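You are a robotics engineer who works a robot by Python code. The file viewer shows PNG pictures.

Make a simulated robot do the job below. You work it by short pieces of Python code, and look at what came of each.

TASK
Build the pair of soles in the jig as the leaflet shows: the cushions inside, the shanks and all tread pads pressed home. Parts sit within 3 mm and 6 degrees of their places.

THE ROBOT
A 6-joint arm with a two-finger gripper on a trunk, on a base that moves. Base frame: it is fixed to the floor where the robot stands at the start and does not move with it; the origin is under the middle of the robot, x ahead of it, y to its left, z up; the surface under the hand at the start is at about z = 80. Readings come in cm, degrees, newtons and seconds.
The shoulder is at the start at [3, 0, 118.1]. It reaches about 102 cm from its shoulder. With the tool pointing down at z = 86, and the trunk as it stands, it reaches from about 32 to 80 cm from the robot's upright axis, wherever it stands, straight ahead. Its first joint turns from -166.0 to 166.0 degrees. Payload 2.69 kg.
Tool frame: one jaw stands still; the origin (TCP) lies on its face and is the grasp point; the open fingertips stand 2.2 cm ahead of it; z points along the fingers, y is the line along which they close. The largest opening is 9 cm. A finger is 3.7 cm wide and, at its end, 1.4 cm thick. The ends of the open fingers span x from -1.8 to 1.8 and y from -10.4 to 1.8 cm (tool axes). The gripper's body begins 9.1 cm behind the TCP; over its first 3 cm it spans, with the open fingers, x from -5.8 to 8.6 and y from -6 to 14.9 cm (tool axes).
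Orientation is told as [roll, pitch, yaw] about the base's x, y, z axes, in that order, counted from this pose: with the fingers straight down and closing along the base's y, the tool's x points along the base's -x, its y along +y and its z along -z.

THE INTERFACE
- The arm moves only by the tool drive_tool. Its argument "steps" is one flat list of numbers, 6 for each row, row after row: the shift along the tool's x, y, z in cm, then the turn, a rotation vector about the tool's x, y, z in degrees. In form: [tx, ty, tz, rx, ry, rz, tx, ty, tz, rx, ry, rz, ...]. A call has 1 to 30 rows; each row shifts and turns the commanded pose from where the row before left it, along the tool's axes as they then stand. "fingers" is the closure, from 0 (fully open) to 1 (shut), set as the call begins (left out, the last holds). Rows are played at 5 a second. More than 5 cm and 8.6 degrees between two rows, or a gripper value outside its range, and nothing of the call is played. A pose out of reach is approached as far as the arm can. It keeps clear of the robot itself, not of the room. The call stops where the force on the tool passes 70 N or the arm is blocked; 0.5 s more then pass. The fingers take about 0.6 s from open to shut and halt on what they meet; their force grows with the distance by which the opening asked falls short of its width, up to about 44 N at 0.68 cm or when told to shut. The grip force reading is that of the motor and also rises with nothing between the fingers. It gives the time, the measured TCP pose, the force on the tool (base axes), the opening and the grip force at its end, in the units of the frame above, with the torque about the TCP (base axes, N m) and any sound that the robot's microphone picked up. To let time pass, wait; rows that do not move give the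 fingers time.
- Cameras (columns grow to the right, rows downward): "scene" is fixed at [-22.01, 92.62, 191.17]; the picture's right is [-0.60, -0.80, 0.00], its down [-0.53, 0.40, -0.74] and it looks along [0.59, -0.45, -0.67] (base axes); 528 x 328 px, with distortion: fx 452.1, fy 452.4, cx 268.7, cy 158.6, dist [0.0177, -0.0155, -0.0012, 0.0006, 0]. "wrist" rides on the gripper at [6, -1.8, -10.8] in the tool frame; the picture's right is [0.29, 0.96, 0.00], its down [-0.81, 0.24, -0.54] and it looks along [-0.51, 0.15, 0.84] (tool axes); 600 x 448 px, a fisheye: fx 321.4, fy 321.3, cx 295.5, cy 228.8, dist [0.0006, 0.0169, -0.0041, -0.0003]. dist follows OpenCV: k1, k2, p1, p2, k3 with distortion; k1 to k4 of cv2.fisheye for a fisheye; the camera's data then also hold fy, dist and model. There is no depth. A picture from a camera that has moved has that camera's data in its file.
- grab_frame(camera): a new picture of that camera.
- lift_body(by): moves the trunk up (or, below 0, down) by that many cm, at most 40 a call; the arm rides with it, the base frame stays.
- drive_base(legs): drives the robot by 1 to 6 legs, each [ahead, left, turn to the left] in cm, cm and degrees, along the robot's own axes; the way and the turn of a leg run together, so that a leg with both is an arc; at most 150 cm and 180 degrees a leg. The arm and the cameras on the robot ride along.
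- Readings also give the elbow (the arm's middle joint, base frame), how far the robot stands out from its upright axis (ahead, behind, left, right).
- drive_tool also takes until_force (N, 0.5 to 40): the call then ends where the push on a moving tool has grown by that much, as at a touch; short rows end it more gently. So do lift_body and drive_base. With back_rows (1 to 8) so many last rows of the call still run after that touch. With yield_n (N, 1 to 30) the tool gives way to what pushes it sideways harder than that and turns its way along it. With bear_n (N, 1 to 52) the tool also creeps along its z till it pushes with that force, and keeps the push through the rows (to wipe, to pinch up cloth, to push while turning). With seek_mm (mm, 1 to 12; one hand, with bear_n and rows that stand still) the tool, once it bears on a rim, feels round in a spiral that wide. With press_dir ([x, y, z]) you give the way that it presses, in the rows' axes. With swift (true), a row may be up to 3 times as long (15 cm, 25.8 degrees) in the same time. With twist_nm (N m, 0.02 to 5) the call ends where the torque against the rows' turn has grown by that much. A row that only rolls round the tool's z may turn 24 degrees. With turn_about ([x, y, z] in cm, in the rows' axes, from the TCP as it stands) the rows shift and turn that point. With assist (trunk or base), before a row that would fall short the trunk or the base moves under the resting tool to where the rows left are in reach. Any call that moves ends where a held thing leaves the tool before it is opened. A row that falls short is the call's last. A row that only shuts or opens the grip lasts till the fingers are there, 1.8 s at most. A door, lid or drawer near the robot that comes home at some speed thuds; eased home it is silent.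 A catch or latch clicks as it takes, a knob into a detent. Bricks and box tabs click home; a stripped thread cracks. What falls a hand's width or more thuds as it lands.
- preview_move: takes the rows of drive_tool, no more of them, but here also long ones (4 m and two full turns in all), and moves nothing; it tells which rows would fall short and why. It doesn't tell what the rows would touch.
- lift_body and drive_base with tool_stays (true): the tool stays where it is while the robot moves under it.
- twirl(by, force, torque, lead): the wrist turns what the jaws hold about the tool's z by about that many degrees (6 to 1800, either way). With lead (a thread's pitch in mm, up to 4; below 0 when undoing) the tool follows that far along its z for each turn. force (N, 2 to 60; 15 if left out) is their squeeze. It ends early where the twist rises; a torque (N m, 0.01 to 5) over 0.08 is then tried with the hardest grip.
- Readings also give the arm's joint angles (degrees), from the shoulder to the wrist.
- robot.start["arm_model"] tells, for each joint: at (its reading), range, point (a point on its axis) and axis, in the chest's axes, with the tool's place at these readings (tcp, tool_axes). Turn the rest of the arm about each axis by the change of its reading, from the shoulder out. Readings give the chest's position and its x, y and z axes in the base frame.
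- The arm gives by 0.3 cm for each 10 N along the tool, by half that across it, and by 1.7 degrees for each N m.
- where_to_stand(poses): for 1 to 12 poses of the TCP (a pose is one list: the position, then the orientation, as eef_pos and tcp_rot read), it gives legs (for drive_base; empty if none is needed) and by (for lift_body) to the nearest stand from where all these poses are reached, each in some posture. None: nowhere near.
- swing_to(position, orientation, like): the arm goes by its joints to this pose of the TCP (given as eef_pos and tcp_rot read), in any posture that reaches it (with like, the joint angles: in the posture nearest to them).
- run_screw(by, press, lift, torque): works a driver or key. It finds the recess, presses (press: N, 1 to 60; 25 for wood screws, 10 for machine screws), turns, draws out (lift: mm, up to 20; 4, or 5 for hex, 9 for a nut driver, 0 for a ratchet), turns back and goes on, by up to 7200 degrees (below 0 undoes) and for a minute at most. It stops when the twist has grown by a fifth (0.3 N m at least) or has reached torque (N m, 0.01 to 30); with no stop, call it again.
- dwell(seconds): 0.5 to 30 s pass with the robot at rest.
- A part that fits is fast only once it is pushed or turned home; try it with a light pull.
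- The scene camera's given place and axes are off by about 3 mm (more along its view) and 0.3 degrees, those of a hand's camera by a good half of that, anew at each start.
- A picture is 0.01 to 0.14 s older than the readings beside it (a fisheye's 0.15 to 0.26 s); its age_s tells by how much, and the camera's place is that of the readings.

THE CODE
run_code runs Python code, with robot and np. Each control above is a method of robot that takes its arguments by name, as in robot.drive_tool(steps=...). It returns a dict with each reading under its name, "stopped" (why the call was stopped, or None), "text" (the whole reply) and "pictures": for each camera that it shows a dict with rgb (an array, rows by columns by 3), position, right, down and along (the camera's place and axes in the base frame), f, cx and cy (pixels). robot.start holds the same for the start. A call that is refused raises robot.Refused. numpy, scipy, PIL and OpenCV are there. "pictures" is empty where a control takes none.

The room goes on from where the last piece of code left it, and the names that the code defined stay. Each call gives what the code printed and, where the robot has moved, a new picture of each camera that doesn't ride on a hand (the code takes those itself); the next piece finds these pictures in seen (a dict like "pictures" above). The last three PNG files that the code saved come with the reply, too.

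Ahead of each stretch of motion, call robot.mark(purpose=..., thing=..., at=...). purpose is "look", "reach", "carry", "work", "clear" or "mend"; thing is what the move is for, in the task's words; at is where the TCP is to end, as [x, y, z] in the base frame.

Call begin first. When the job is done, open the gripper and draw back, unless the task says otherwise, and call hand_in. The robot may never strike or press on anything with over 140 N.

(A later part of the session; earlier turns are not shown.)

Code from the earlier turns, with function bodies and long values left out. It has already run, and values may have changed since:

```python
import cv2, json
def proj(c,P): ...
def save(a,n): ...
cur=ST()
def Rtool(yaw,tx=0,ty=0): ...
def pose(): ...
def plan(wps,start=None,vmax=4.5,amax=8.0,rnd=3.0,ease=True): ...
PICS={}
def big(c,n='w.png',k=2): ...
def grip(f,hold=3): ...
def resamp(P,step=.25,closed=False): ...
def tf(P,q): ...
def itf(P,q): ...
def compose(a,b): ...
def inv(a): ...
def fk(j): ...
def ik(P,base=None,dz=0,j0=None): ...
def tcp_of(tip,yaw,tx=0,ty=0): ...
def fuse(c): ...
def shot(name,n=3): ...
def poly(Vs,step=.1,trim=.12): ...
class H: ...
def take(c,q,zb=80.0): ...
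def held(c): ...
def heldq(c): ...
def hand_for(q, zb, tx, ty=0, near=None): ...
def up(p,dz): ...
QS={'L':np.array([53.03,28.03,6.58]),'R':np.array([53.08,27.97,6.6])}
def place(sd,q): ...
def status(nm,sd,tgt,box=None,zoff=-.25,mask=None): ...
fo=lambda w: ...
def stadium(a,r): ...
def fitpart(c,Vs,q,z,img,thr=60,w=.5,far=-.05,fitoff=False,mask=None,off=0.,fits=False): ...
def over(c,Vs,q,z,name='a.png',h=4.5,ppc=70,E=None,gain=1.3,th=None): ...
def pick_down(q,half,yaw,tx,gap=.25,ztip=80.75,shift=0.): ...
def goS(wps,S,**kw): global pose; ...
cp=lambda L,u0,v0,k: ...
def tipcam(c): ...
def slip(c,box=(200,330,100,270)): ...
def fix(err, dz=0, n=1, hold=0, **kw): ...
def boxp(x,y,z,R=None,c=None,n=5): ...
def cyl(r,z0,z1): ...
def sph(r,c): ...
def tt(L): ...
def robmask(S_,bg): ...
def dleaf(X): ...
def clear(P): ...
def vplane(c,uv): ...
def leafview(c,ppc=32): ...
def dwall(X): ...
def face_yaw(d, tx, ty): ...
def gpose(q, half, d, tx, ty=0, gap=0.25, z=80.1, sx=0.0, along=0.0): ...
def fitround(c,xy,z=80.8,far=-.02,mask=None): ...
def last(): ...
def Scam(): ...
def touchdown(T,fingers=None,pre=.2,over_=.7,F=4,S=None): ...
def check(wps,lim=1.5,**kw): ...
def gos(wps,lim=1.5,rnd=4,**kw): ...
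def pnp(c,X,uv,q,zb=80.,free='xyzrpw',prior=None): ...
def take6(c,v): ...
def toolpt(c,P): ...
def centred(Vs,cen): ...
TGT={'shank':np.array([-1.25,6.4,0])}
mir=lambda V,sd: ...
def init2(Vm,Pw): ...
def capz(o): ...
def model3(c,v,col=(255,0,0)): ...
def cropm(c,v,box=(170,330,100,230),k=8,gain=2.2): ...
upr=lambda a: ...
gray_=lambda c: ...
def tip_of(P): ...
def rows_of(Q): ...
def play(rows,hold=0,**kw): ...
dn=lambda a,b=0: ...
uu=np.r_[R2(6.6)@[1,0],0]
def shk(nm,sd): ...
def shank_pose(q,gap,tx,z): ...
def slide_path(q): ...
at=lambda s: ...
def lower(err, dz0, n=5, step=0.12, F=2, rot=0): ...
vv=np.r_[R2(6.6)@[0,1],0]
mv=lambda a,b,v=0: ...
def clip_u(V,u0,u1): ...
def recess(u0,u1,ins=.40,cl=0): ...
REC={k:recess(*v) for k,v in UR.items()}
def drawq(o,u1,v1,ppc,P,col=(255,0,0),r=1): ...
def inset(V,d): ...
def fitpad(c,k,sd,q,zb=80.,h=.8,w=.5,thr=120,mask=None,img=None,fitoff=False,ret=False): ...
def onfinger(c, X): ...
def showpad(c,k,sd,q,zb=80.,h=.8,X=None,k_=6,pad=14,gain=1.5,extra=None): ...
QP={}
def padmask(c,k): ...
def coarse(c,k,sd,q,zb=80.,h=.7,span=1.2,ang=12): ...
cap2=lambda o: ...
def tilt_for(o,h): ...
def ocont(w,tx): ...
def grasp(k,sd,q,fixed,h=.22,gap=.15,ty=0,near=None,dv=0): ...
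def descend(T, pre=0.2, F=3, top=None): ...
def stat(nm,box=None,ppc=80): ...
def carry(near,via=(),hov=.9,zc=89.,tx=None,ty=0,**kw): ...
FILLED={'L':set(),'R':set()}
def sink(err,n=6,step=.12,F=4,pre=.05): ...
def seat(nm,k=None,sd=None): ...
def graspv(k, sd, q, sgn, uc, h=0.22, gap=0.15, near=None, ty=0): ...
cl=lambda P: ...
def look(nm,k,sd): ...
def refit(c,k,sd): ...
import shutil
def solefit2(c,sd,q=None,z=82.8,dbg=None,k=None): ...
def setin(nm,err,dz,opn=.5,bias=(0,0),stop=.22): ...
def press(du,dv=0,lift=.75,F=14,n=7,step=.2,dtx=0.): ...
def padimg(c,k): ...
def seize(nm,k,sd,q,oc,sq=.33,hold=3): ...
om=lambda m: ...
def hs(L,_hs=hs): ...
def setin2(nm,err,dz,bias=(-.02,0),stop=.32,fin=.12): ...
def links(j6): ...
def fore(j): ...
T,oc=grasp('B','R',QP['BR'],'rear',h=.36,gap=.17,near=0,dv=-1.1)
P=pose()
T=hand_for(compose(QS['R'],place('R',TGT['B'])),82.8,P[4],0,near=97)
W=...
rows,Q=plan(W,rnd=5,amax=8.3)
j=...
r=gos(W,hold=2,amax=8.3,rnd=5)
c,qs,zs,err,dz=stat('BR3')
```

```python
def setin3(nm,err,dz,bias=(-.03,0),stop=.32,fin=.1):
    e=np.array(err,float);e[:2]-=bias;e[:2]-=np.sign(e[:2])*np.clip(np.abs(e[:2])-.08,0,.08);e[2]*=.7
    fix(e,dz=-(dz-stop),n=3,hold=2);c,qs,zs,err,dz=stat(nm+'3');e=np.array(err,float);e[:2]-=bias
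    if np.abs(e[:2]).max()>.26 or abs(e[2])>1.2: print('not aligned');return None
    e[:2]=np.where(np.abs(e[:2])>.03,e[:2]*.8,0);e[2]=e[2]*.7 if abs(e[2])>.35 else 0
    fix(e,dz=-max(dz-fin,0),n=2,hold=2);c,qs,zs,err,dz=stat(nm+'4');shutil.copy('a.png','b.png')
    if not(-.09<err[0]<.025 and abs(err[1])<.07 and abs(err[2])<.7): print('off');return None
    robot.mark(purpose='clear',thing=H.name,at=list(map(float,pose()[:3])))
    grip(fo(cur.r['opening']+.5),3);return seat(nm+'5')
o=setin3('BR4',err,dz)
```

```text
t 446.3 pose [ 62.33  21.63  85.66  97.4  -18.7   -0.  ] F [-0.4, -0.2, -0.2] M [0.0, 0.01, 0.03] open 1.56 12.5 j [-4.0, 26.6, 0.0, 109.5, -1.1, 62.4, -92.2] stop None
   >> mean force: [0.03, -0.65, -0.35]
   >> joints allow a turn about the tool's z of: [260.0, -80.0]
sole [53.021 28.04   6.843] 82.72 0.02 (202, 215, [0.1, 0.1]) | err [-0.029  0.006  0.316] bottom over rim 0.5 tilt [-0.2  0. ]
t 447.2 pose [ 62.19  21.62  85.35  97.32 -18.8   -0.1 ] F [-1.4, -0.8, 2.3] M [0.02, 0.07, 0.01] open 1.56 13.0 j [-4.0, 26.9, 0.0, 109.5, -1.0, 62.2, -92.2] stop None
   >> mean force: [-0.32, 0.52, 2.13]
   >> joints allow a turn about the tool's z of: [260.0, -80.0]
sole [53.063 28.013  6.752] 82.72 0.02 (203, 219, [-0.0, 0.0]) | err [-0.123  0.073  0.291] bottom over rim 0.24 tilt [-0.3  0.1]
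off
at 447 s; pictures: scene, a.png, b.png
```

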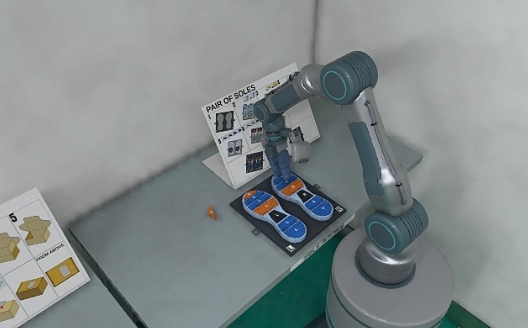

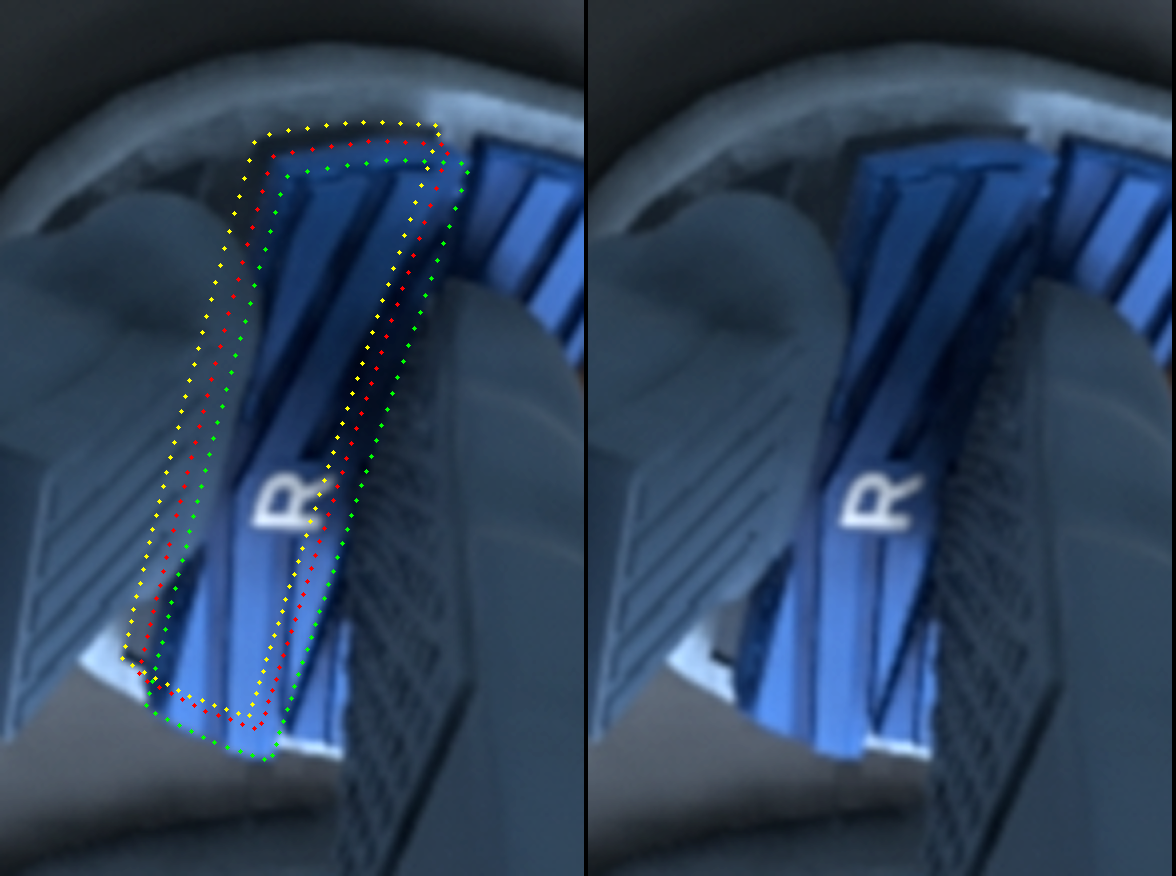

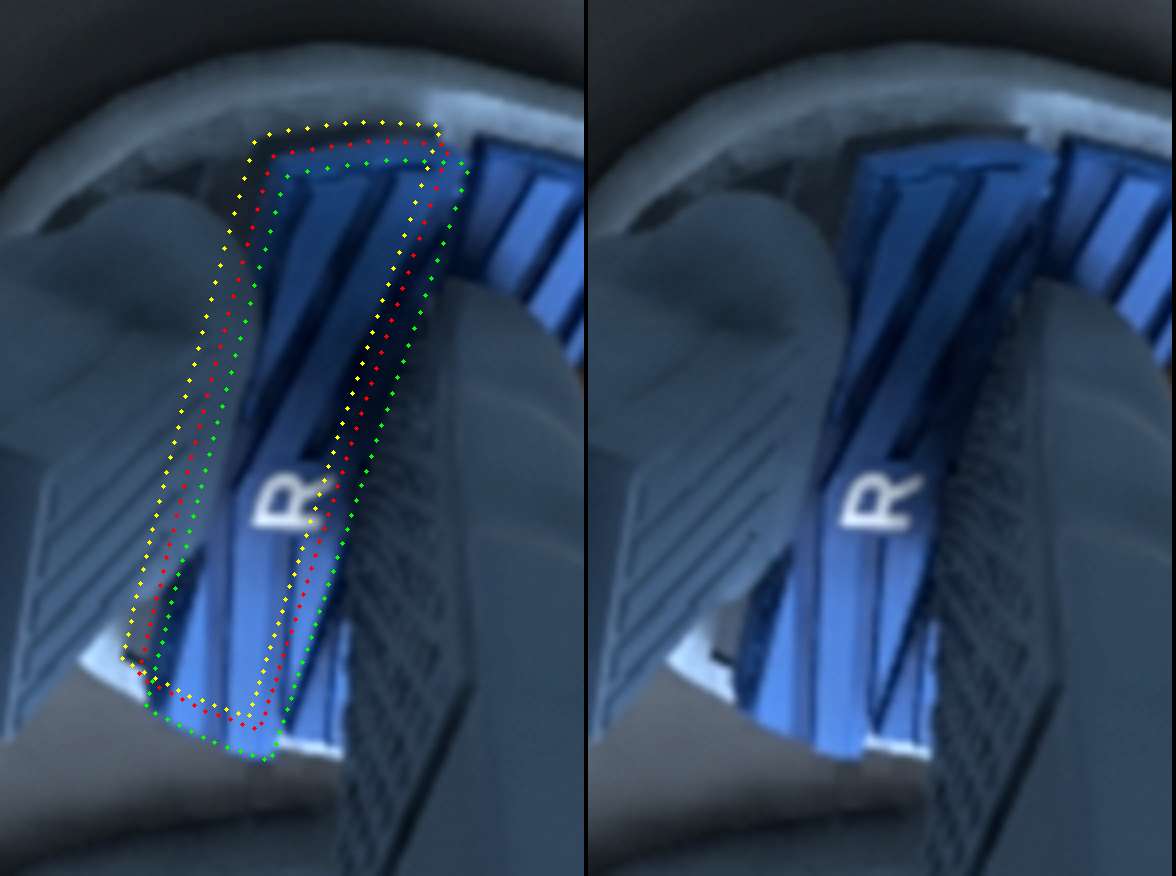

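```python
fix([-.09,.04,.15],dz=0.02,n=2,hold=2);c,qs,zs,err,dz=stat('BR6');shutil.copy('a.png','b.png')
if -.09<err[0]<.03 and abs(err[1])<.075 and abs(err[2])<.7:
    robot.mark(purpose='clear',thing=H.name,at=list(map(float,pose()[:3])))
    grip(fo(cur.r['opening']+.5),3);o=seat('BR7')
```

```text
t 448.1 pose [ 62.42  21.73  85.2   96.9  -18.9   -0.  ] F [-0.2, -0.2, 0.3] M [-0.03, 0.05, 0.0] open 1.56 12.2 j [-3.9, 27.2, 0.0, 109.3, -0.9, 62.2, -91.9] stop None
   >> mean force: [0.53, 0.29, 0.29]
   >> joints allow a turn about the tool's z of: [260.0, -80.0]
sole [53.07  28.025  6.875] 82.77 0.018 (184, 208, [0.1, -0.0]) | err [ 0.059  0.059 -0.284] bottom over rim 0.09 tilt [-0.4  0. ]
at 448 s; pictures: scene, a.png, b.png
```

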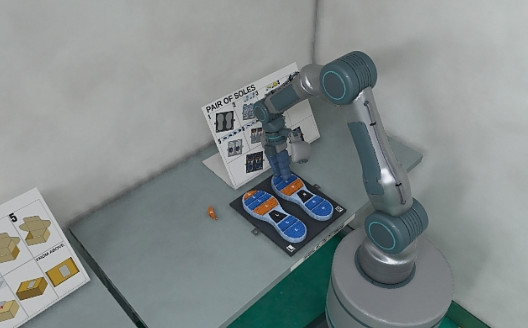

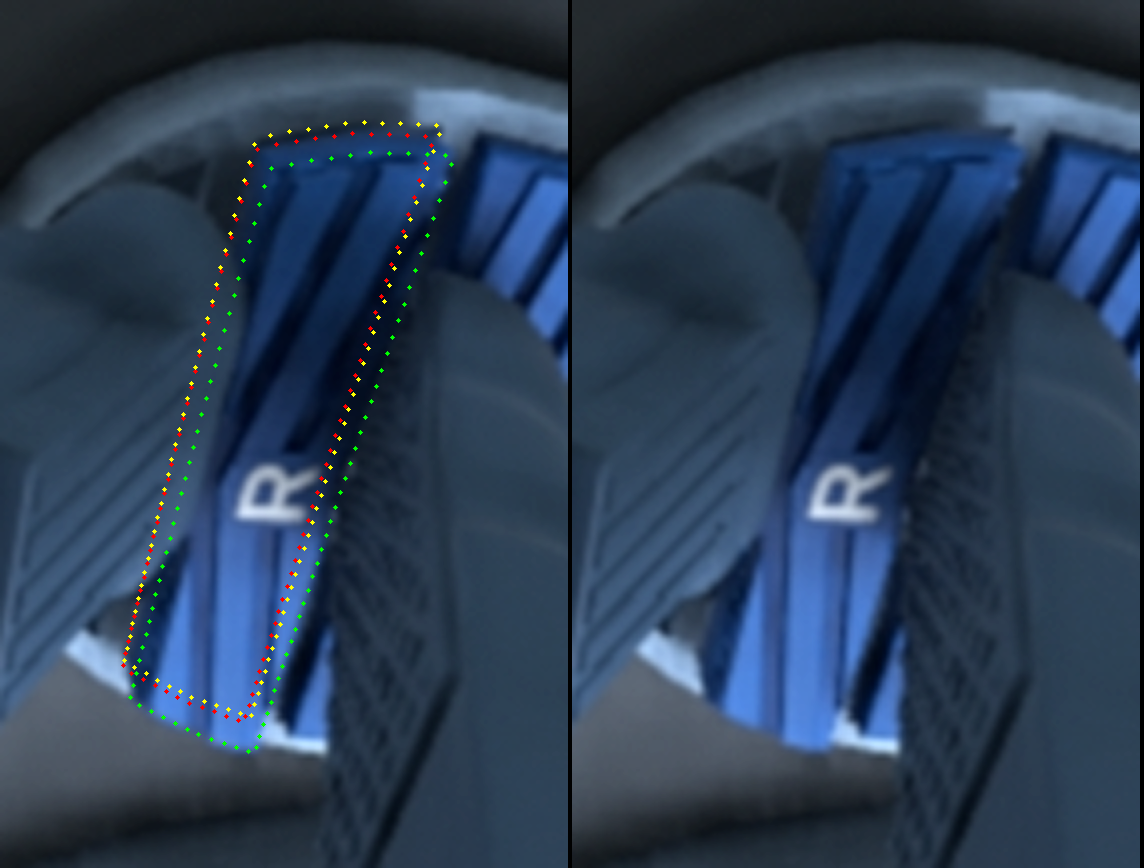

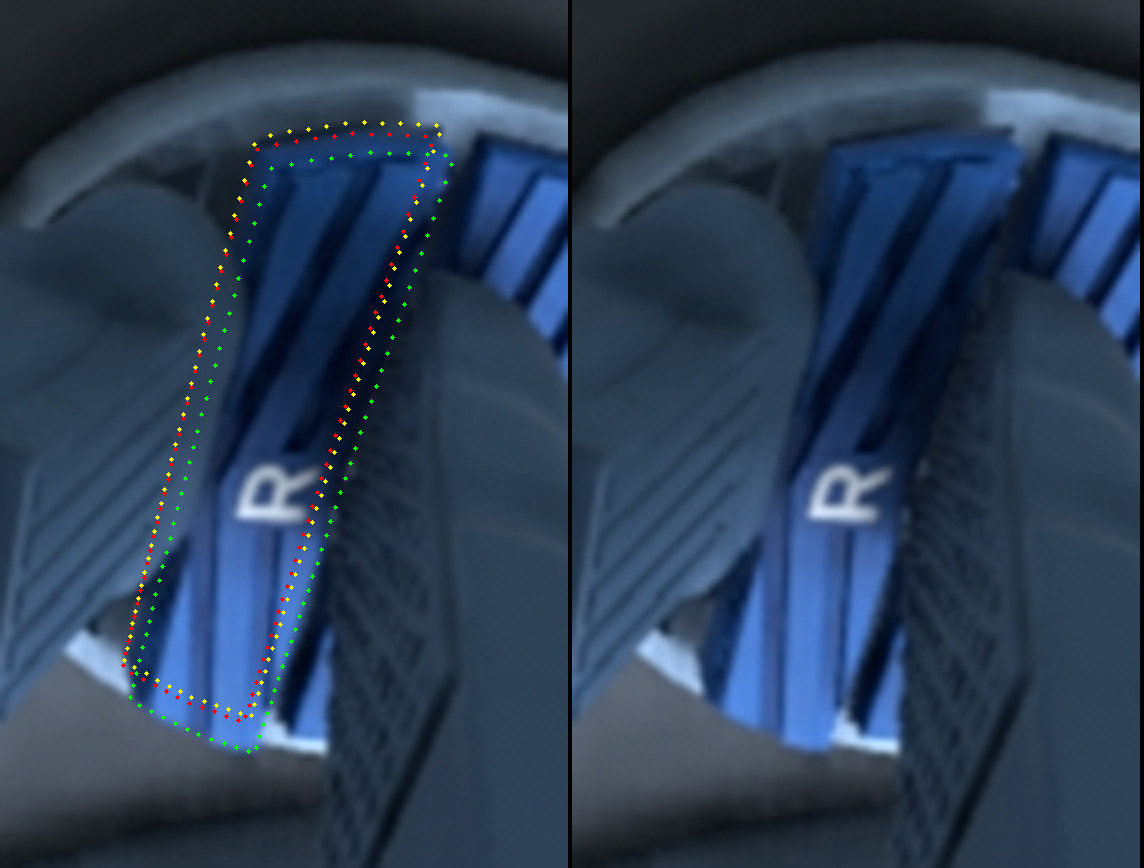

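```python
fix([.1,.05,-.1],dz=0.04,n=1,hold=2);c,qs,zs,err,dz=stat('BR8');shutil.copy('a.png','b.png')
if -.1<err[0]<.04 and abs(err[1])<.08 and abs(err[2])<.7:
    robot.mark(purpose='clear',thing=H.name,at=list(map(float,pose()[:3])))
    grip(fo(cur.r['opening']+.5),3);o=seat('BR9')
```

```text
t 448.8 pose [ 62.24  21.71  85.39  96.9  -18.9   -0.  ] F [0.8, 1.5, 0.2] M [0.03, -0.02, -0.04] open 1.56 12.6 j [-3.8, 26.9, 0.0, 109.5, -0.9, 62.2, -92.0] stop None
   >> mean force: [0.57, -0.18, 0.08]
   >> joints allow a turn about the tool's z of: [260.0, -80.0]
sole [52.982 28.097  6.74 ] 82.81 0.022 (185, 203, [-0.0, 0.0]) | err [ 0.004  0.007 -0.144] bottom over rim 0.2 tilt [-0.3  0.1]
t 449.8 pose [ 62.26  21.73  85.36  96.9  -18.9   -0.  ] F [0.9, -0.4, -0.5] M [0.01, -0.02, 0.01] open 2.08 0.0 j [-3.9, 27.0, 0.0, 109.4, -0.9, 62.3, -92.0] stop None
   >> mean force: [-0.04, -0.02, -0.11]
   >> joints allow a turn about the tool's z of: [260.0, -80.0]
sole [52.947 28.117  6.628] 82.8 0.02 (205, 219, [0.1, 0.1]) pad err (if seated) [-0.01  0.04  0.21] 0.035 185
tip [ 7.91570396 -7.44218621] 0.38 cap [11.37011711 -7.42458389] -0.26
at 450 s; pictures: scene, b.png, a.png
```

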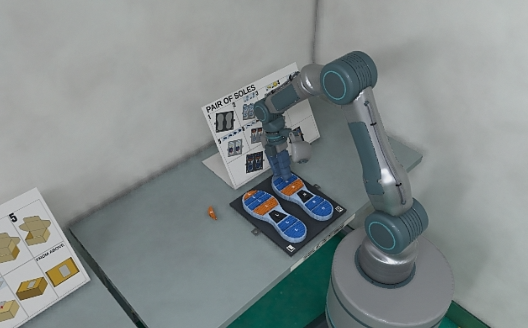

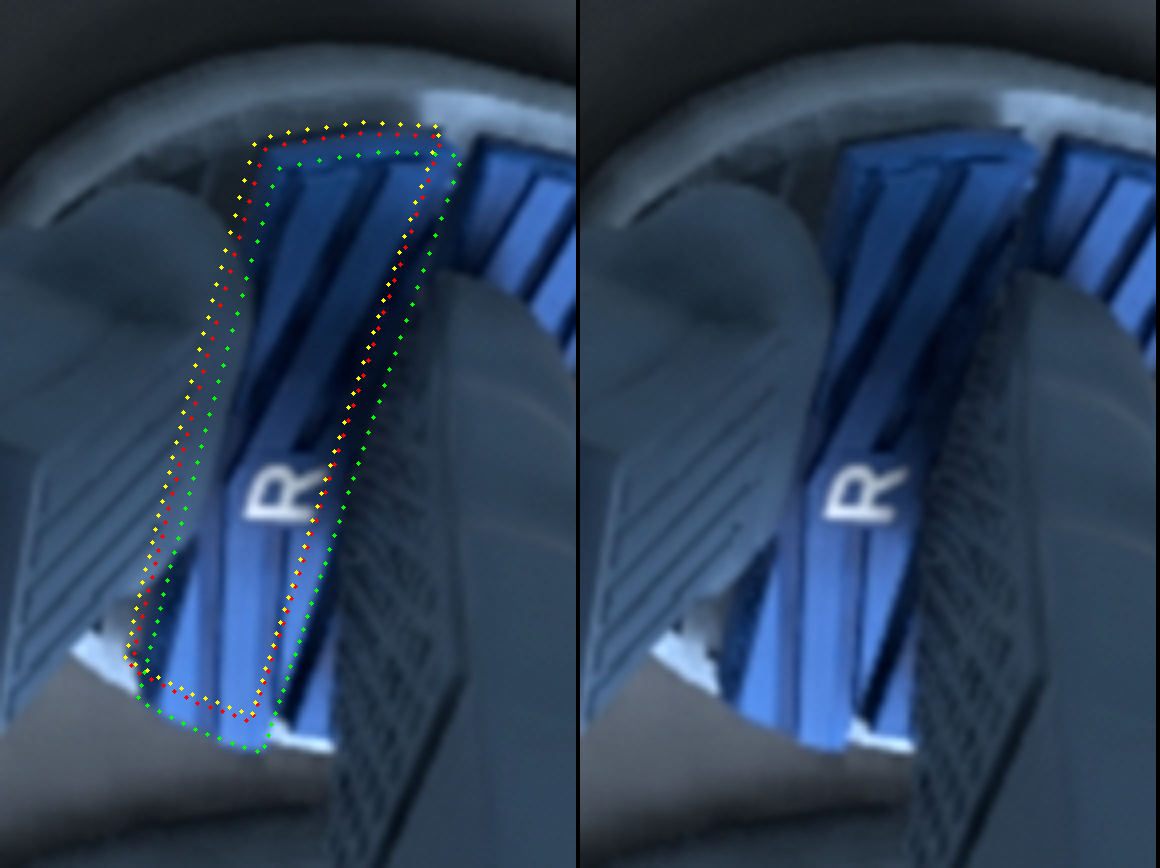

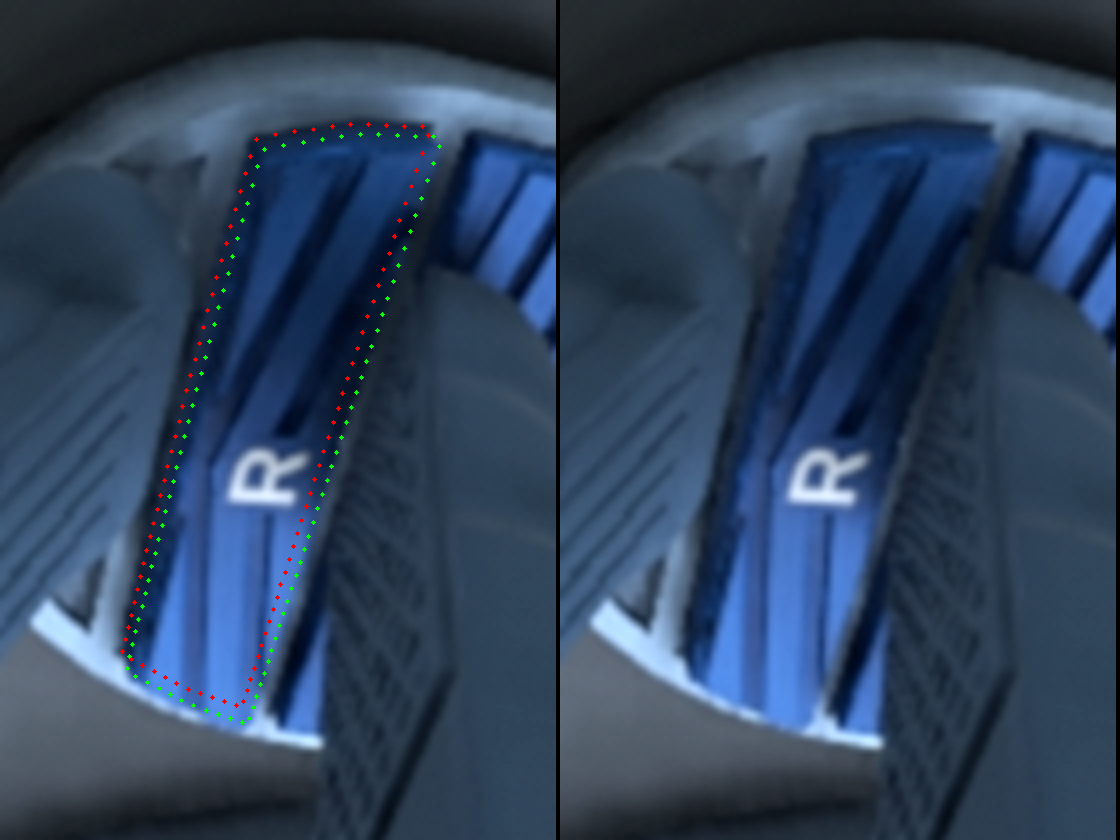

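```python
P=pose();Pe=tcp_of(tip_of(P)+uu*1.15+vv*1.05+[0,0,.1],P[3],P[4]+5.5,P[5]);print(cl(Pe));assert cl(Pe)[0]>1.5
robot.mark(purpose='work',thing=H.name,at=list(map(float,Pe[:3])))
r=press(1.15,1.05,lift=1.0,dtx=5.5,n=7);print('snap' in r['text'])
if 'snap' in r['text']: FILLED['R'].add('B')
o=seat('BR10');print(cl(pose()))
```

```text
(3.8, 'mov', 22.1, 'wrist')
t 452.9 pose [ 63.15  22.79  85.53  97.   -13.2    0.  ] F [1.1, -0.2, 2.9] M [-0.06, -0.03, 0.03] open 2.08 0.1 j [-4.8, 24.8, 0.0, 111.7, -0.3, 56.7, -91.4] stop stopped in row 11: the force on the tool changed by as much as was asked; the commanded pose now lies on the row's line, as far along as the tool got
   >> joints allow a turn about the tool's z of: [260.0, -80.0]
   >> heard: snap
   >> stopped in row 11: the force on the tool changed by as much as was asked; the commanded pose now lies on the row's line, as far along as the tool got
True
sole [53.081 28.041  6.626] 82.78 0.019 (282, 292, [0.3, 0.1]) pad err (if seated) [ 0.04 -0.01  0.08] 0.017 148
tip [ 9.03235312 -6.504237  ] 0.51 cap [12.43607887 -6.48047727] 0.21
(3.7, 'mov', 22.1, 'wrist')
at 453 s; pictures: scene, a.png
```

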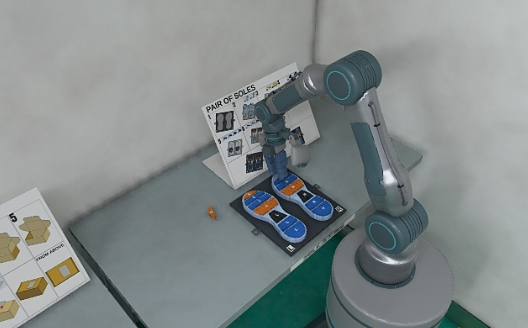

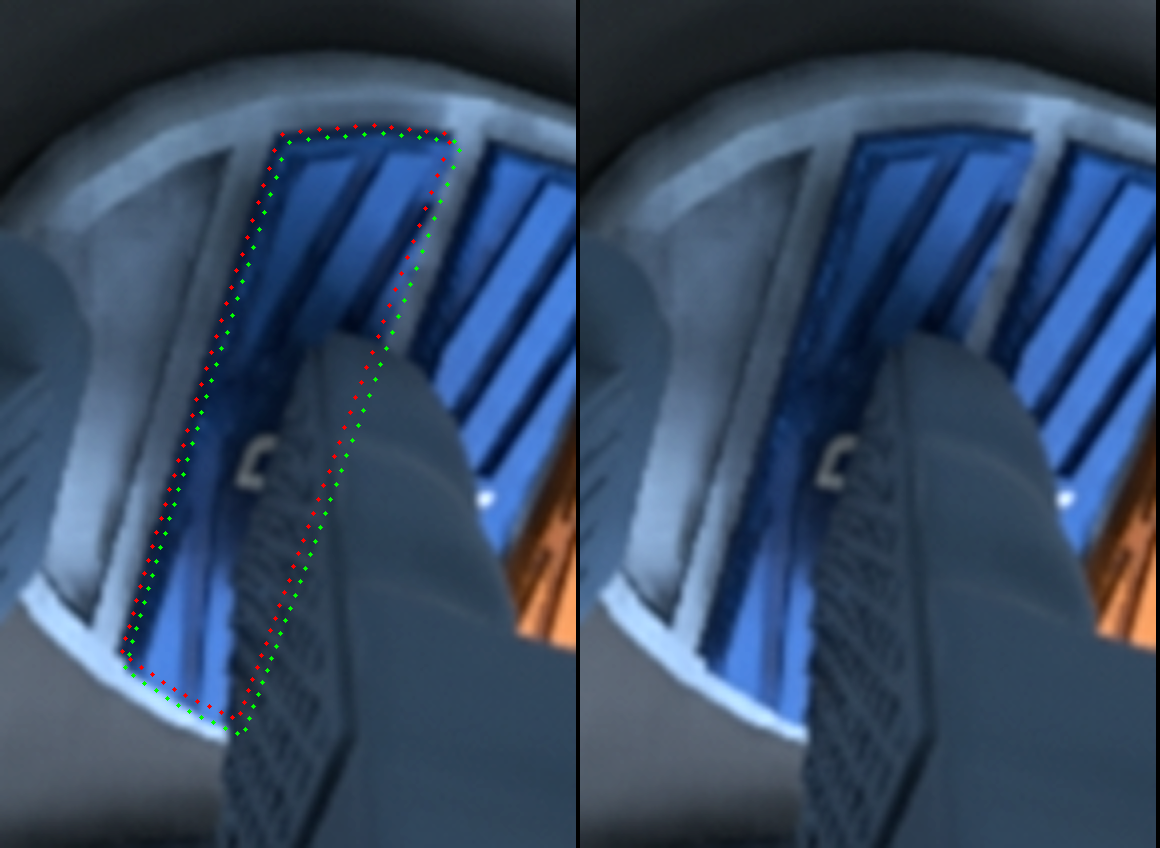

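```python
T,oc=grasp('toe','R',QP['toeR'],'rear',h=.36,gap=.17,near=150);print(T,oc,cl(T),*ik(T))
P=pose();W=[up(P,2.6)+[-.8,.3,0,0,0,0],np.array([62.5,36,89,130,-17,0]),np.r_[T[0]-.6,T[1]-2.5,87.6,T[3]-9,T[4],0],up(T,2.0)]
robot.mark(purpose='reach',thing='orange toe pad of the right sole',at=list(map(float,T[:3])))
gos(W,hold=2,amax=8.3,rnd=5)
c=look('tR1','toe','R');big(c)
```

```text
[ 65.56655094  48.44881411  82.54730279 165.149      -20.74960822   0.        ] 1.321672938876596 (9.6, 'fix', 16.5, 'cam') [ -37.4   41.9   87.7  -13.3   67.7 -120.2] 0.0
rows 11 leaf 3.7 mov wall 16.5 cam ikerr 0 jmin [ -37.4   22.9   87.1  -13.2   56.7 -120.8] jmax [ -4.8  40.3 111.4  -0.4  71.7 -91.4]
t 456.1 pose [ 65.31  48.45  84.43 165.44 -20.5   -0.2 ] F [-0.1, -0.9, -0.6] M [0.01, 0.0, 0.01] open 2.08 0.2 j [-37.5, 39.7, 0.0, 88.0, -13.1, 69.2, -120.8] stop None
   >> mean force: [-0.06, 0.2, -0.24]
   >> joints allow a turn about the tool's z of: [290.0, -50.0]
coarse [65.77 49.03 75.15] 0.81 fit [65.649 49.061 75.261 -0.014  1.   ] 0.013 111
at 456 s; pictures: scene, a.png, w.png
```

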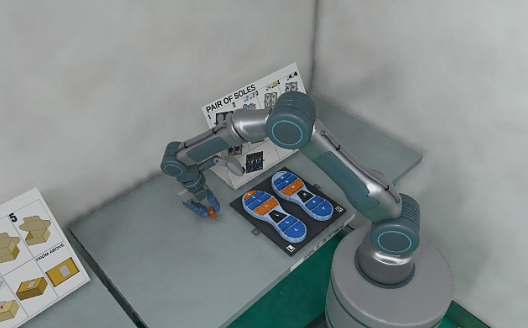

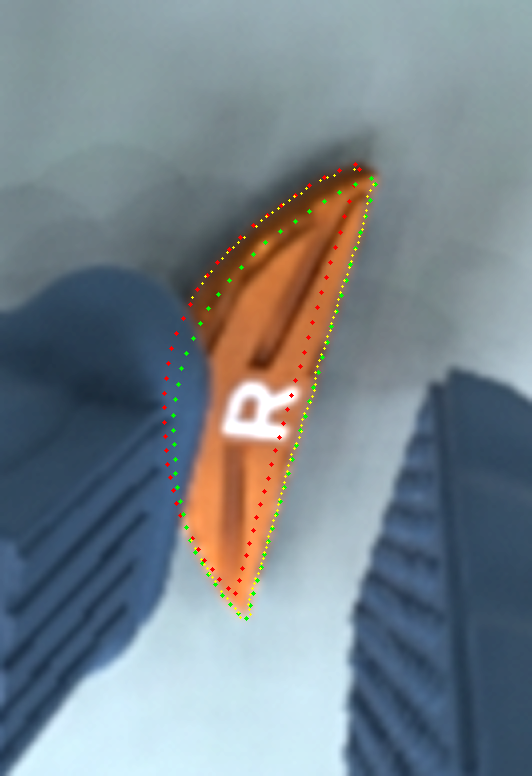

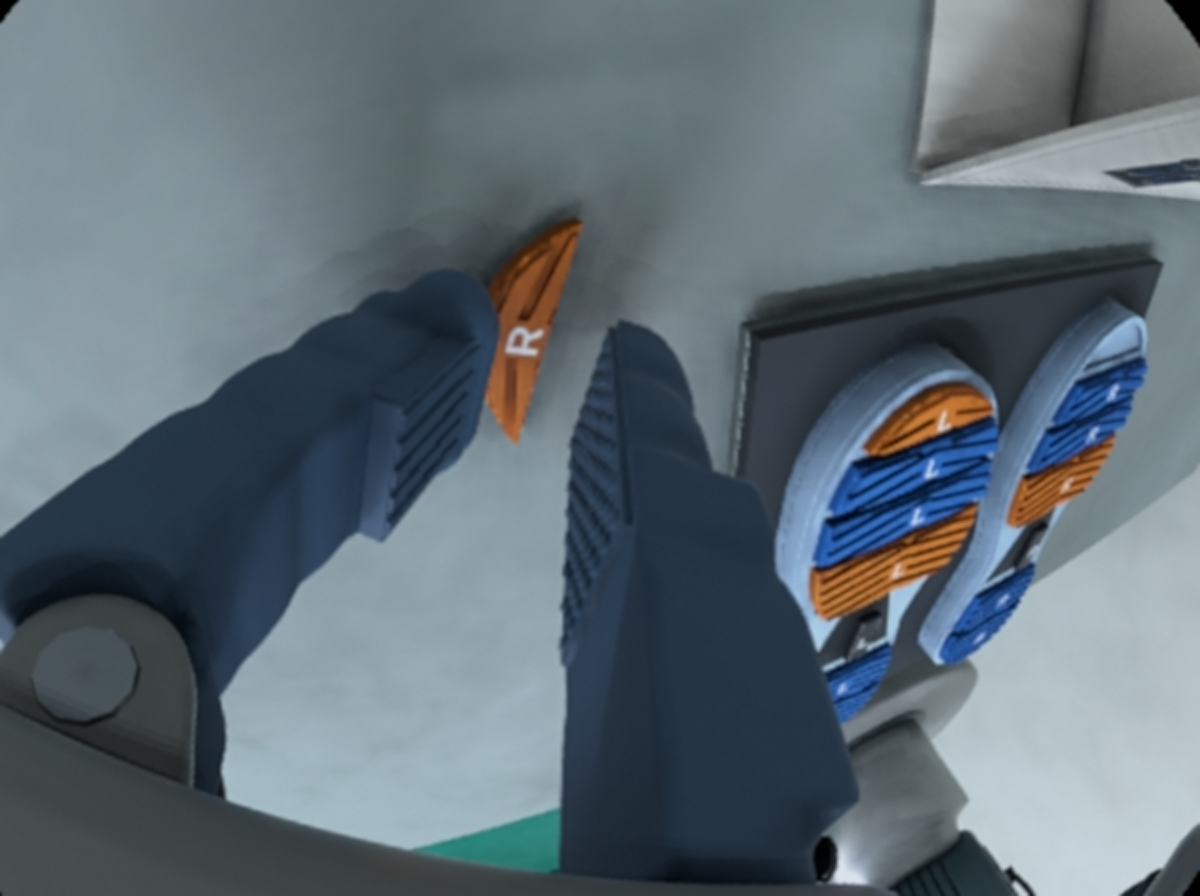

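```python
T,oc=grasp('toe','R',QP['toeR'],'rear',h=.36,gap=.17,near=165);print(T,oc,cl(T),Scam())
r=descend(T,pre=.25)
if 'touch' in r['text'] and pose()[2]-T[2]<.3:
    c=seize('tR2','toe','R',QP['toeR'],oc,sq=.11);H.name='orange toe pad of the right sole'
else: c=shot('tR2');big(c)
```

```text
[ 65.61351479  48.56803702  82.54730279 165.261      -20.74960822   0.        ] 1.321672938876596 (9.7, 'fix', 16.5, 'cam') [ 65.27992901  48.40877775  84.47239788 165.43616593 -20.49991529  -0.20433177]
t 458.6 pose [ 65.7   48.72  82.43 165.08 -20.6    0.1 ] F [3.1, 0.6, 5.0] M [0.13, -0.04, -0.03] open 2.04 0.1 j [-37.5, 41.9, 0.0, 87.4, -13.3, 67.7, -120.0] stop None
   >> joints allow a turn about the tool's z of: [290.0, -50.0]
   >> a touch in row 7; it went on from row 8
z over plan -0.12
t 464.2 pose [ 65.87  48.61  82.54 165.08 -20.7    0.1 ] F [0.1, 0.3, 9.4] M [0.08, -0.02, 0.0] open 1.17 0.1 j [-37.5, 42.0, 0.0, 87.0, -13.3, 68.0, -120.1] stop None
   >> mean force: [-0.27, 0.69, 8.38]
   >> joints allow a turn about the tool's z of: [290.0, -50.0]
table by capsule 80.3 tip 80.39 [65.888 49.079 74.505 -0.014  1.   ] 0.014 73
at 464 s; pictures: scene, b.png
```

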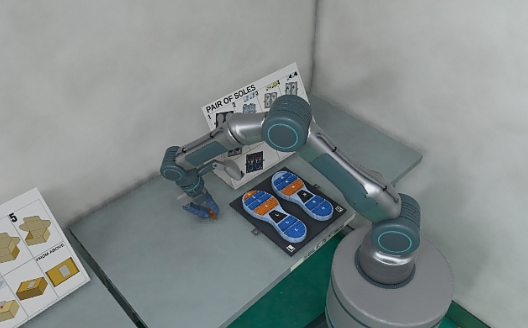

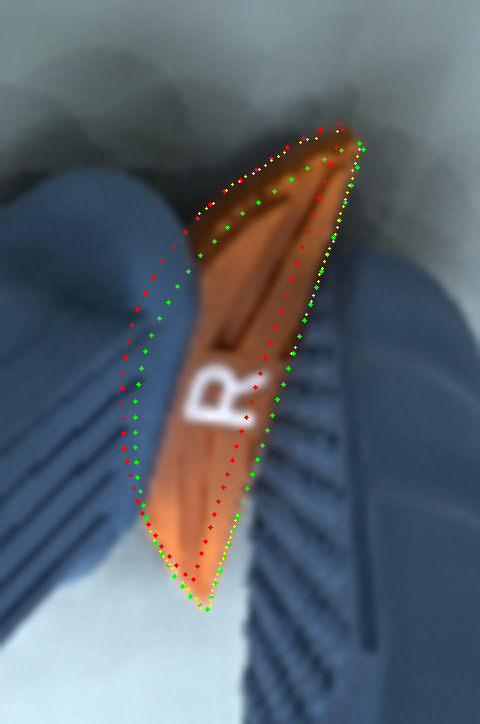

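```python
robot.mark(purpose='mend',thing='orange toe pad of the right sole',at=list(map(float,up(pose(),-.25)[:3])))
Rt=Rtool(*pose()[3:]);dn=np.r_[Rt.T@[0,0,-.22],0,0,0]
r=play([np.zeros(6),np.zeros(6),dn],hold=2,fingers=fo(1.72))
c=shot('tR3');x,e,n,X=fitpad(c,'toe','R',[65.8,49.08,74.8],h=.6,ret=True,w=.3);print(x,e,n);QP['toeR']=x[:3]
t=tipcam(c);kk=toolpt(c,cap2(c['opening']));print('tip',itf([t[:2]],x[:3])[0],round(t[2],2),'cap',itf([kk[:2]],x[:3])[0],round(kk[2]-.98,2))
save(showpad(c,'toe','R',x[:3],h=.6,X=X,pad=30,k_=4),'a.png')
```

```text
t 466.5 pose [ 65.67  48.58  82.28 165.18 -20.6    0.1 ] F [1.4, 2.2, 6.6] M [0.2, -0.06, -0.01] open 1.72 0.0 j [-37.5, 41.9, 0.0, 87.6, -13.3, 67.3, -120.0] stop None
   >> mean force: [1.82, 2.96, 5.61]
   >> joints allow a turn about the tool's z of: [290.0, -50.0]
[65.795 49.13  74.497 -0.011  1.   ] 0.015 102
tip [-1.2585471  -0.19642408] 80.11 cap [ 1.88629502 -0.16131562] 79.55
at 467 s; pictures: scene, a.png
```

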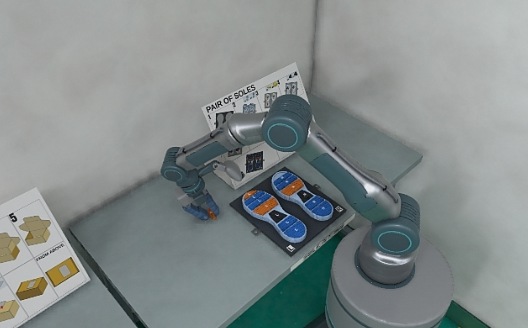

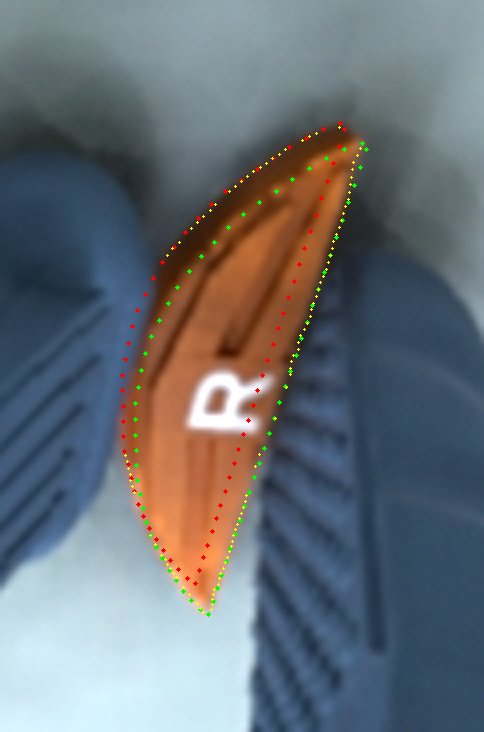

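```python
c=seize('tR4','toe','R',QP['toeR'],oc,sq=.15);H.name='orange toe pad of the right sole'
```

```text
t 467.5 pose [ 65.75  48.66  82.34 165.02 -20.9   -0.1 ] F [0.4, 1.6, 4.1] M [0.02, 0.03, -0.02] open 1.42 15.1 j [-37.6, 42.2, 0.0, 87.4, -13.4, 67.7, -119.9] stop None
   >> mean force: [0.81, 1.79, 4.86]
   >> joints allow a turn about the tool's z of: [290.0, -50.0]
table by capsule 79.93 tip 80.17 [65.672 49.024 74.461  0.014  1.   ] 0.015 59
at 468 s; pictures: scene, b.png
```

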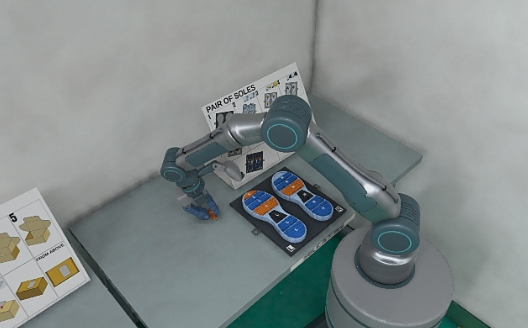

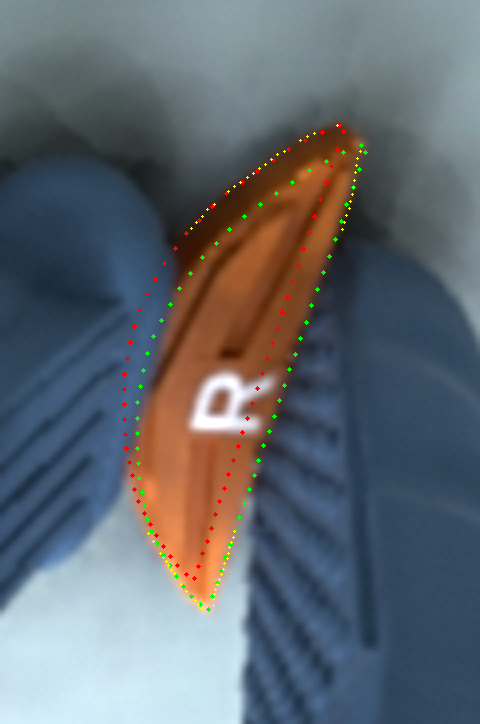

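```python
QS['R']=np.array([53.0,28.06,6.75])
P=pose();T=hand_for(compose(QS['R'],place('R',TGT['toe'])),82.8,P[4],0,near=97);print(T,cl(T))
W=[up(P,3.5)+[-.2,-.3,0,-2,0,0],np.array([63.0,40,89.3,140,P[4],0]),np.r_[T[0]-1.3,T[1]+4,88.6,T[3]+6,P[4],0],up(T,1.3)]
robot.mark(purpose='carry',thing=H.name,at=list(map(float,T[:3])))
r=gos(W,hold=2,amax=8.3,rnd=4);c,qs,zs,err,dz=stat('tR5')
```

```text
[ 64.57274001  22.54349128  85.22753658  97.35142485 -20.89997839   0.        ] (2.4, 'mov', 17.6, 'wrist')
rows 11 leaf 3.0 mov wall 16.3 cam ikerr 0 jmin [ -37.4   27.9   86.8  -13.2   68.1 -120.2] jmax [ -4.5  42.5 103.1  -0.7  72.4 -91.9]
t 470.6 pose [ 64.6   22.6   86.32  97.48 -20.6    0.1 ] F [0.2, 0.8, -0.4] M [-0.04, -0.01, -0.02] open 1.42 16.1 j [-4.9, 29.7, 0.0, 103.1, -0.9, 67.8, -91.6] stop None
   >> mean force: [0.32, -0.25, -0.03]
   >> joints allow a turn about the tool's z of: [260.0, -80.0]
sole [53.039 28.104  6.7  ] 82.74 0.023 (207, 221, [0.2, 0.1]) | err [0.005 0.025 0.261] bottom over rim 1.24 tilt [ 0.2 -0. ]
at 471 s; pictures: scene, a.png
```

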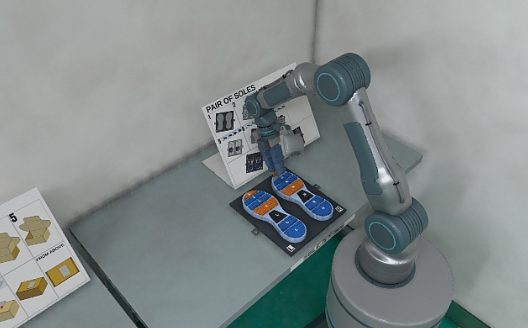

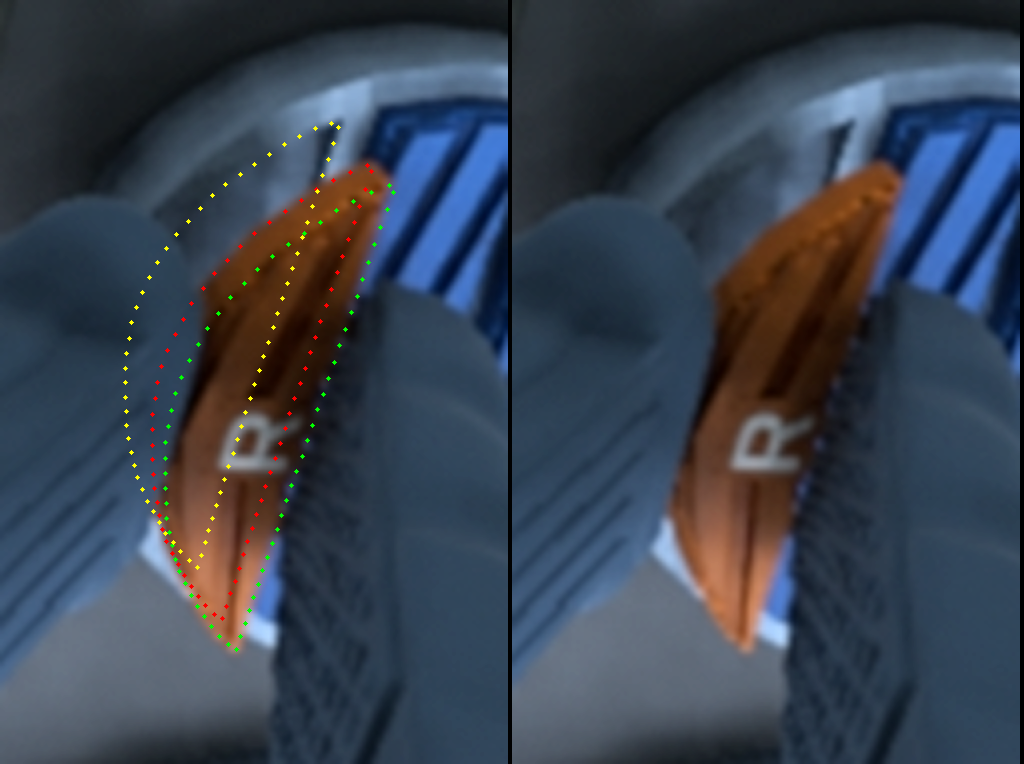

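```python
fix([.04,0,0],dz=-(dz-.13),n=4,hold=2);c,qs,zs,err,dz=stat('tR6');shutil.copy('a.png','b.png')
if -.11<err[0]<.0 and abs(err[1])<.07 and abs(err[2])<.7 and dz<.3:
    robot.mark(purpose='clear',thing=H.name,at=list(map(float,pose()[:3])))
    grip(fo(cur.r['opening']+.4),3);o=seat('tR7')
```

```text
t 472.1 pose [ 64.4   22.56  85.21  97.48 -20.6    0.1 ] F [-0.2, 0.2, -0.5] M [0.0, 0.0, -0.03] open 1.42 15.5 j [-4.8, 30.7, 0.0, 103.6, -0.9, 66.3, -91.6] stop None
   >> mean force: [0.1, 0.37, 0.36]
   >> joints allow a turn about the tool's z of: [260.0, -80.0]
sole [52.96  28.132  6.445] 82.71 0.027 (213, 226, [-0.1, -0.0]) | err [-0.069  0.056  0.524] bottom over rim 0.1 tilt [ 0.1 -0. ]
t 473.1 pose [ 64.36  22.57  85.2   97.48 -20.9    0.1 ] F [-0.2, 0.2, -0.5] M [-0.01, 0.02, 0.0] open 1.79 0.1 j [-4.8, 30.7, 0.0, 103.6, -0.9, 66.3, -91.6] stop None
   >> mean force: [0.36, 0.15, 0.28]
   >> joints allow a turn about the tool's z of: [260.0, -80.0]
sole [52.84  28.067  6.683] 82.75 0.023 (210, 217, [0.1, 0.1]) pad err (if seated) [-0.04 -0.03  0.2 ] 0.027 113
tip [10.19972298 -6.79317903] 0.29 cap [13.40856556 -6.74289735] -0.32
at 473 s; pictures: scene, b.png, a.png
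```

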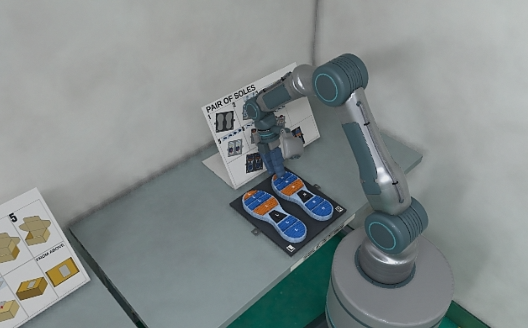

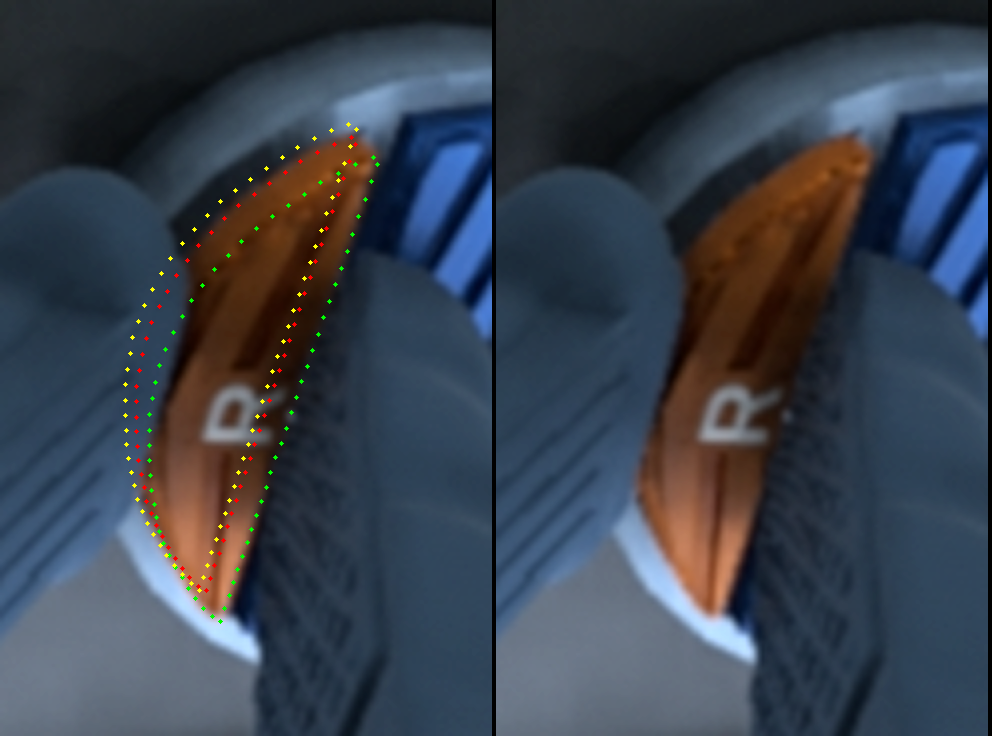

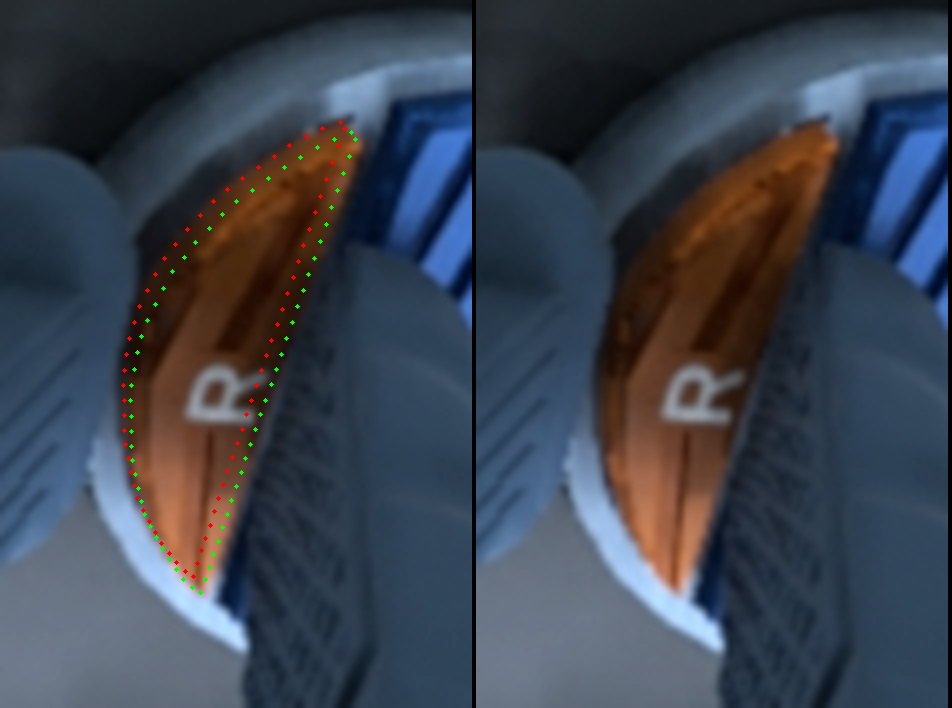

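```python
c,qs,zs,e_=o
c7=shot('tR8',6)
ims=[]
for cc,sd,nm in ((c7,'R','now'),(PICS['tL10'],'L','L in'),(PICS['tL7'],'L','L on rim')):
    qs_,zs_,e,n=solefit2(cc,sd);tg=place(sd,TGT['toe']);q0=compose(qs_,tg)
    for h in (.33,.45,.6):
        x,e,n,X=fitpad(cc,'toe',sd,q0,zb=zs_,h=h,ret=True,w=.3);rq=compose(inv(qs_),x[:3]);print(nm,h,np.round(rq-tg,2),x[3:],e,n)
    V=resamp(tf(mir(REC['toe'],sd),qs_),.15,True);A=proj(cc,np.c_[V,np.full(len(V),zs_)]);u0,v0=A.min(0).astype(int)-14;u1,v1=u0+92,v0+150
    b=cv2.resize(cc['rgb'][v0:v1,u0:u1],None,fx=6,fy=6,interpolation=cv2.INTER_CUBIC);ims.append((255*(b/255.)**.6).astype(np.uint8))
save(hs(ims),'a.png')
```

```text
now 0.33 [-0.04 -0.04 -0.11] [0.04 1.  ] 0.026 116
now 0.45 [-0.   -0.07 -0.53] [0.004 1.   ] 0.025 102
now 0.6 [ 0.04 -0.07 -0.47] [-0.033  1.   ] 0.026 100
L in 0.33 [-0.02 -0.04  0.26] [0.038 1.   ] 0.026 111
L in 0.45 [ 0.02 -0.06  0.31] [0.007 1.   ] 0.026 110
L in 0.6 [ 0.05 -0.07  0.26] [-0.031  1.   ] 0.027 109
L on rim 0.33 [ 0.1  -0.19 -0.74] [0.06 1.  ] 0.024 122
L on rim 0.45 [ 0.13 -0.2  -0.82] [0.028 1.   ] 0.023 123
L on rim 0.6 [ 0.17 -0.22 -0.89] [-0.009  1.   ] 0.022 124
at 473 s; pictures: a.png
```

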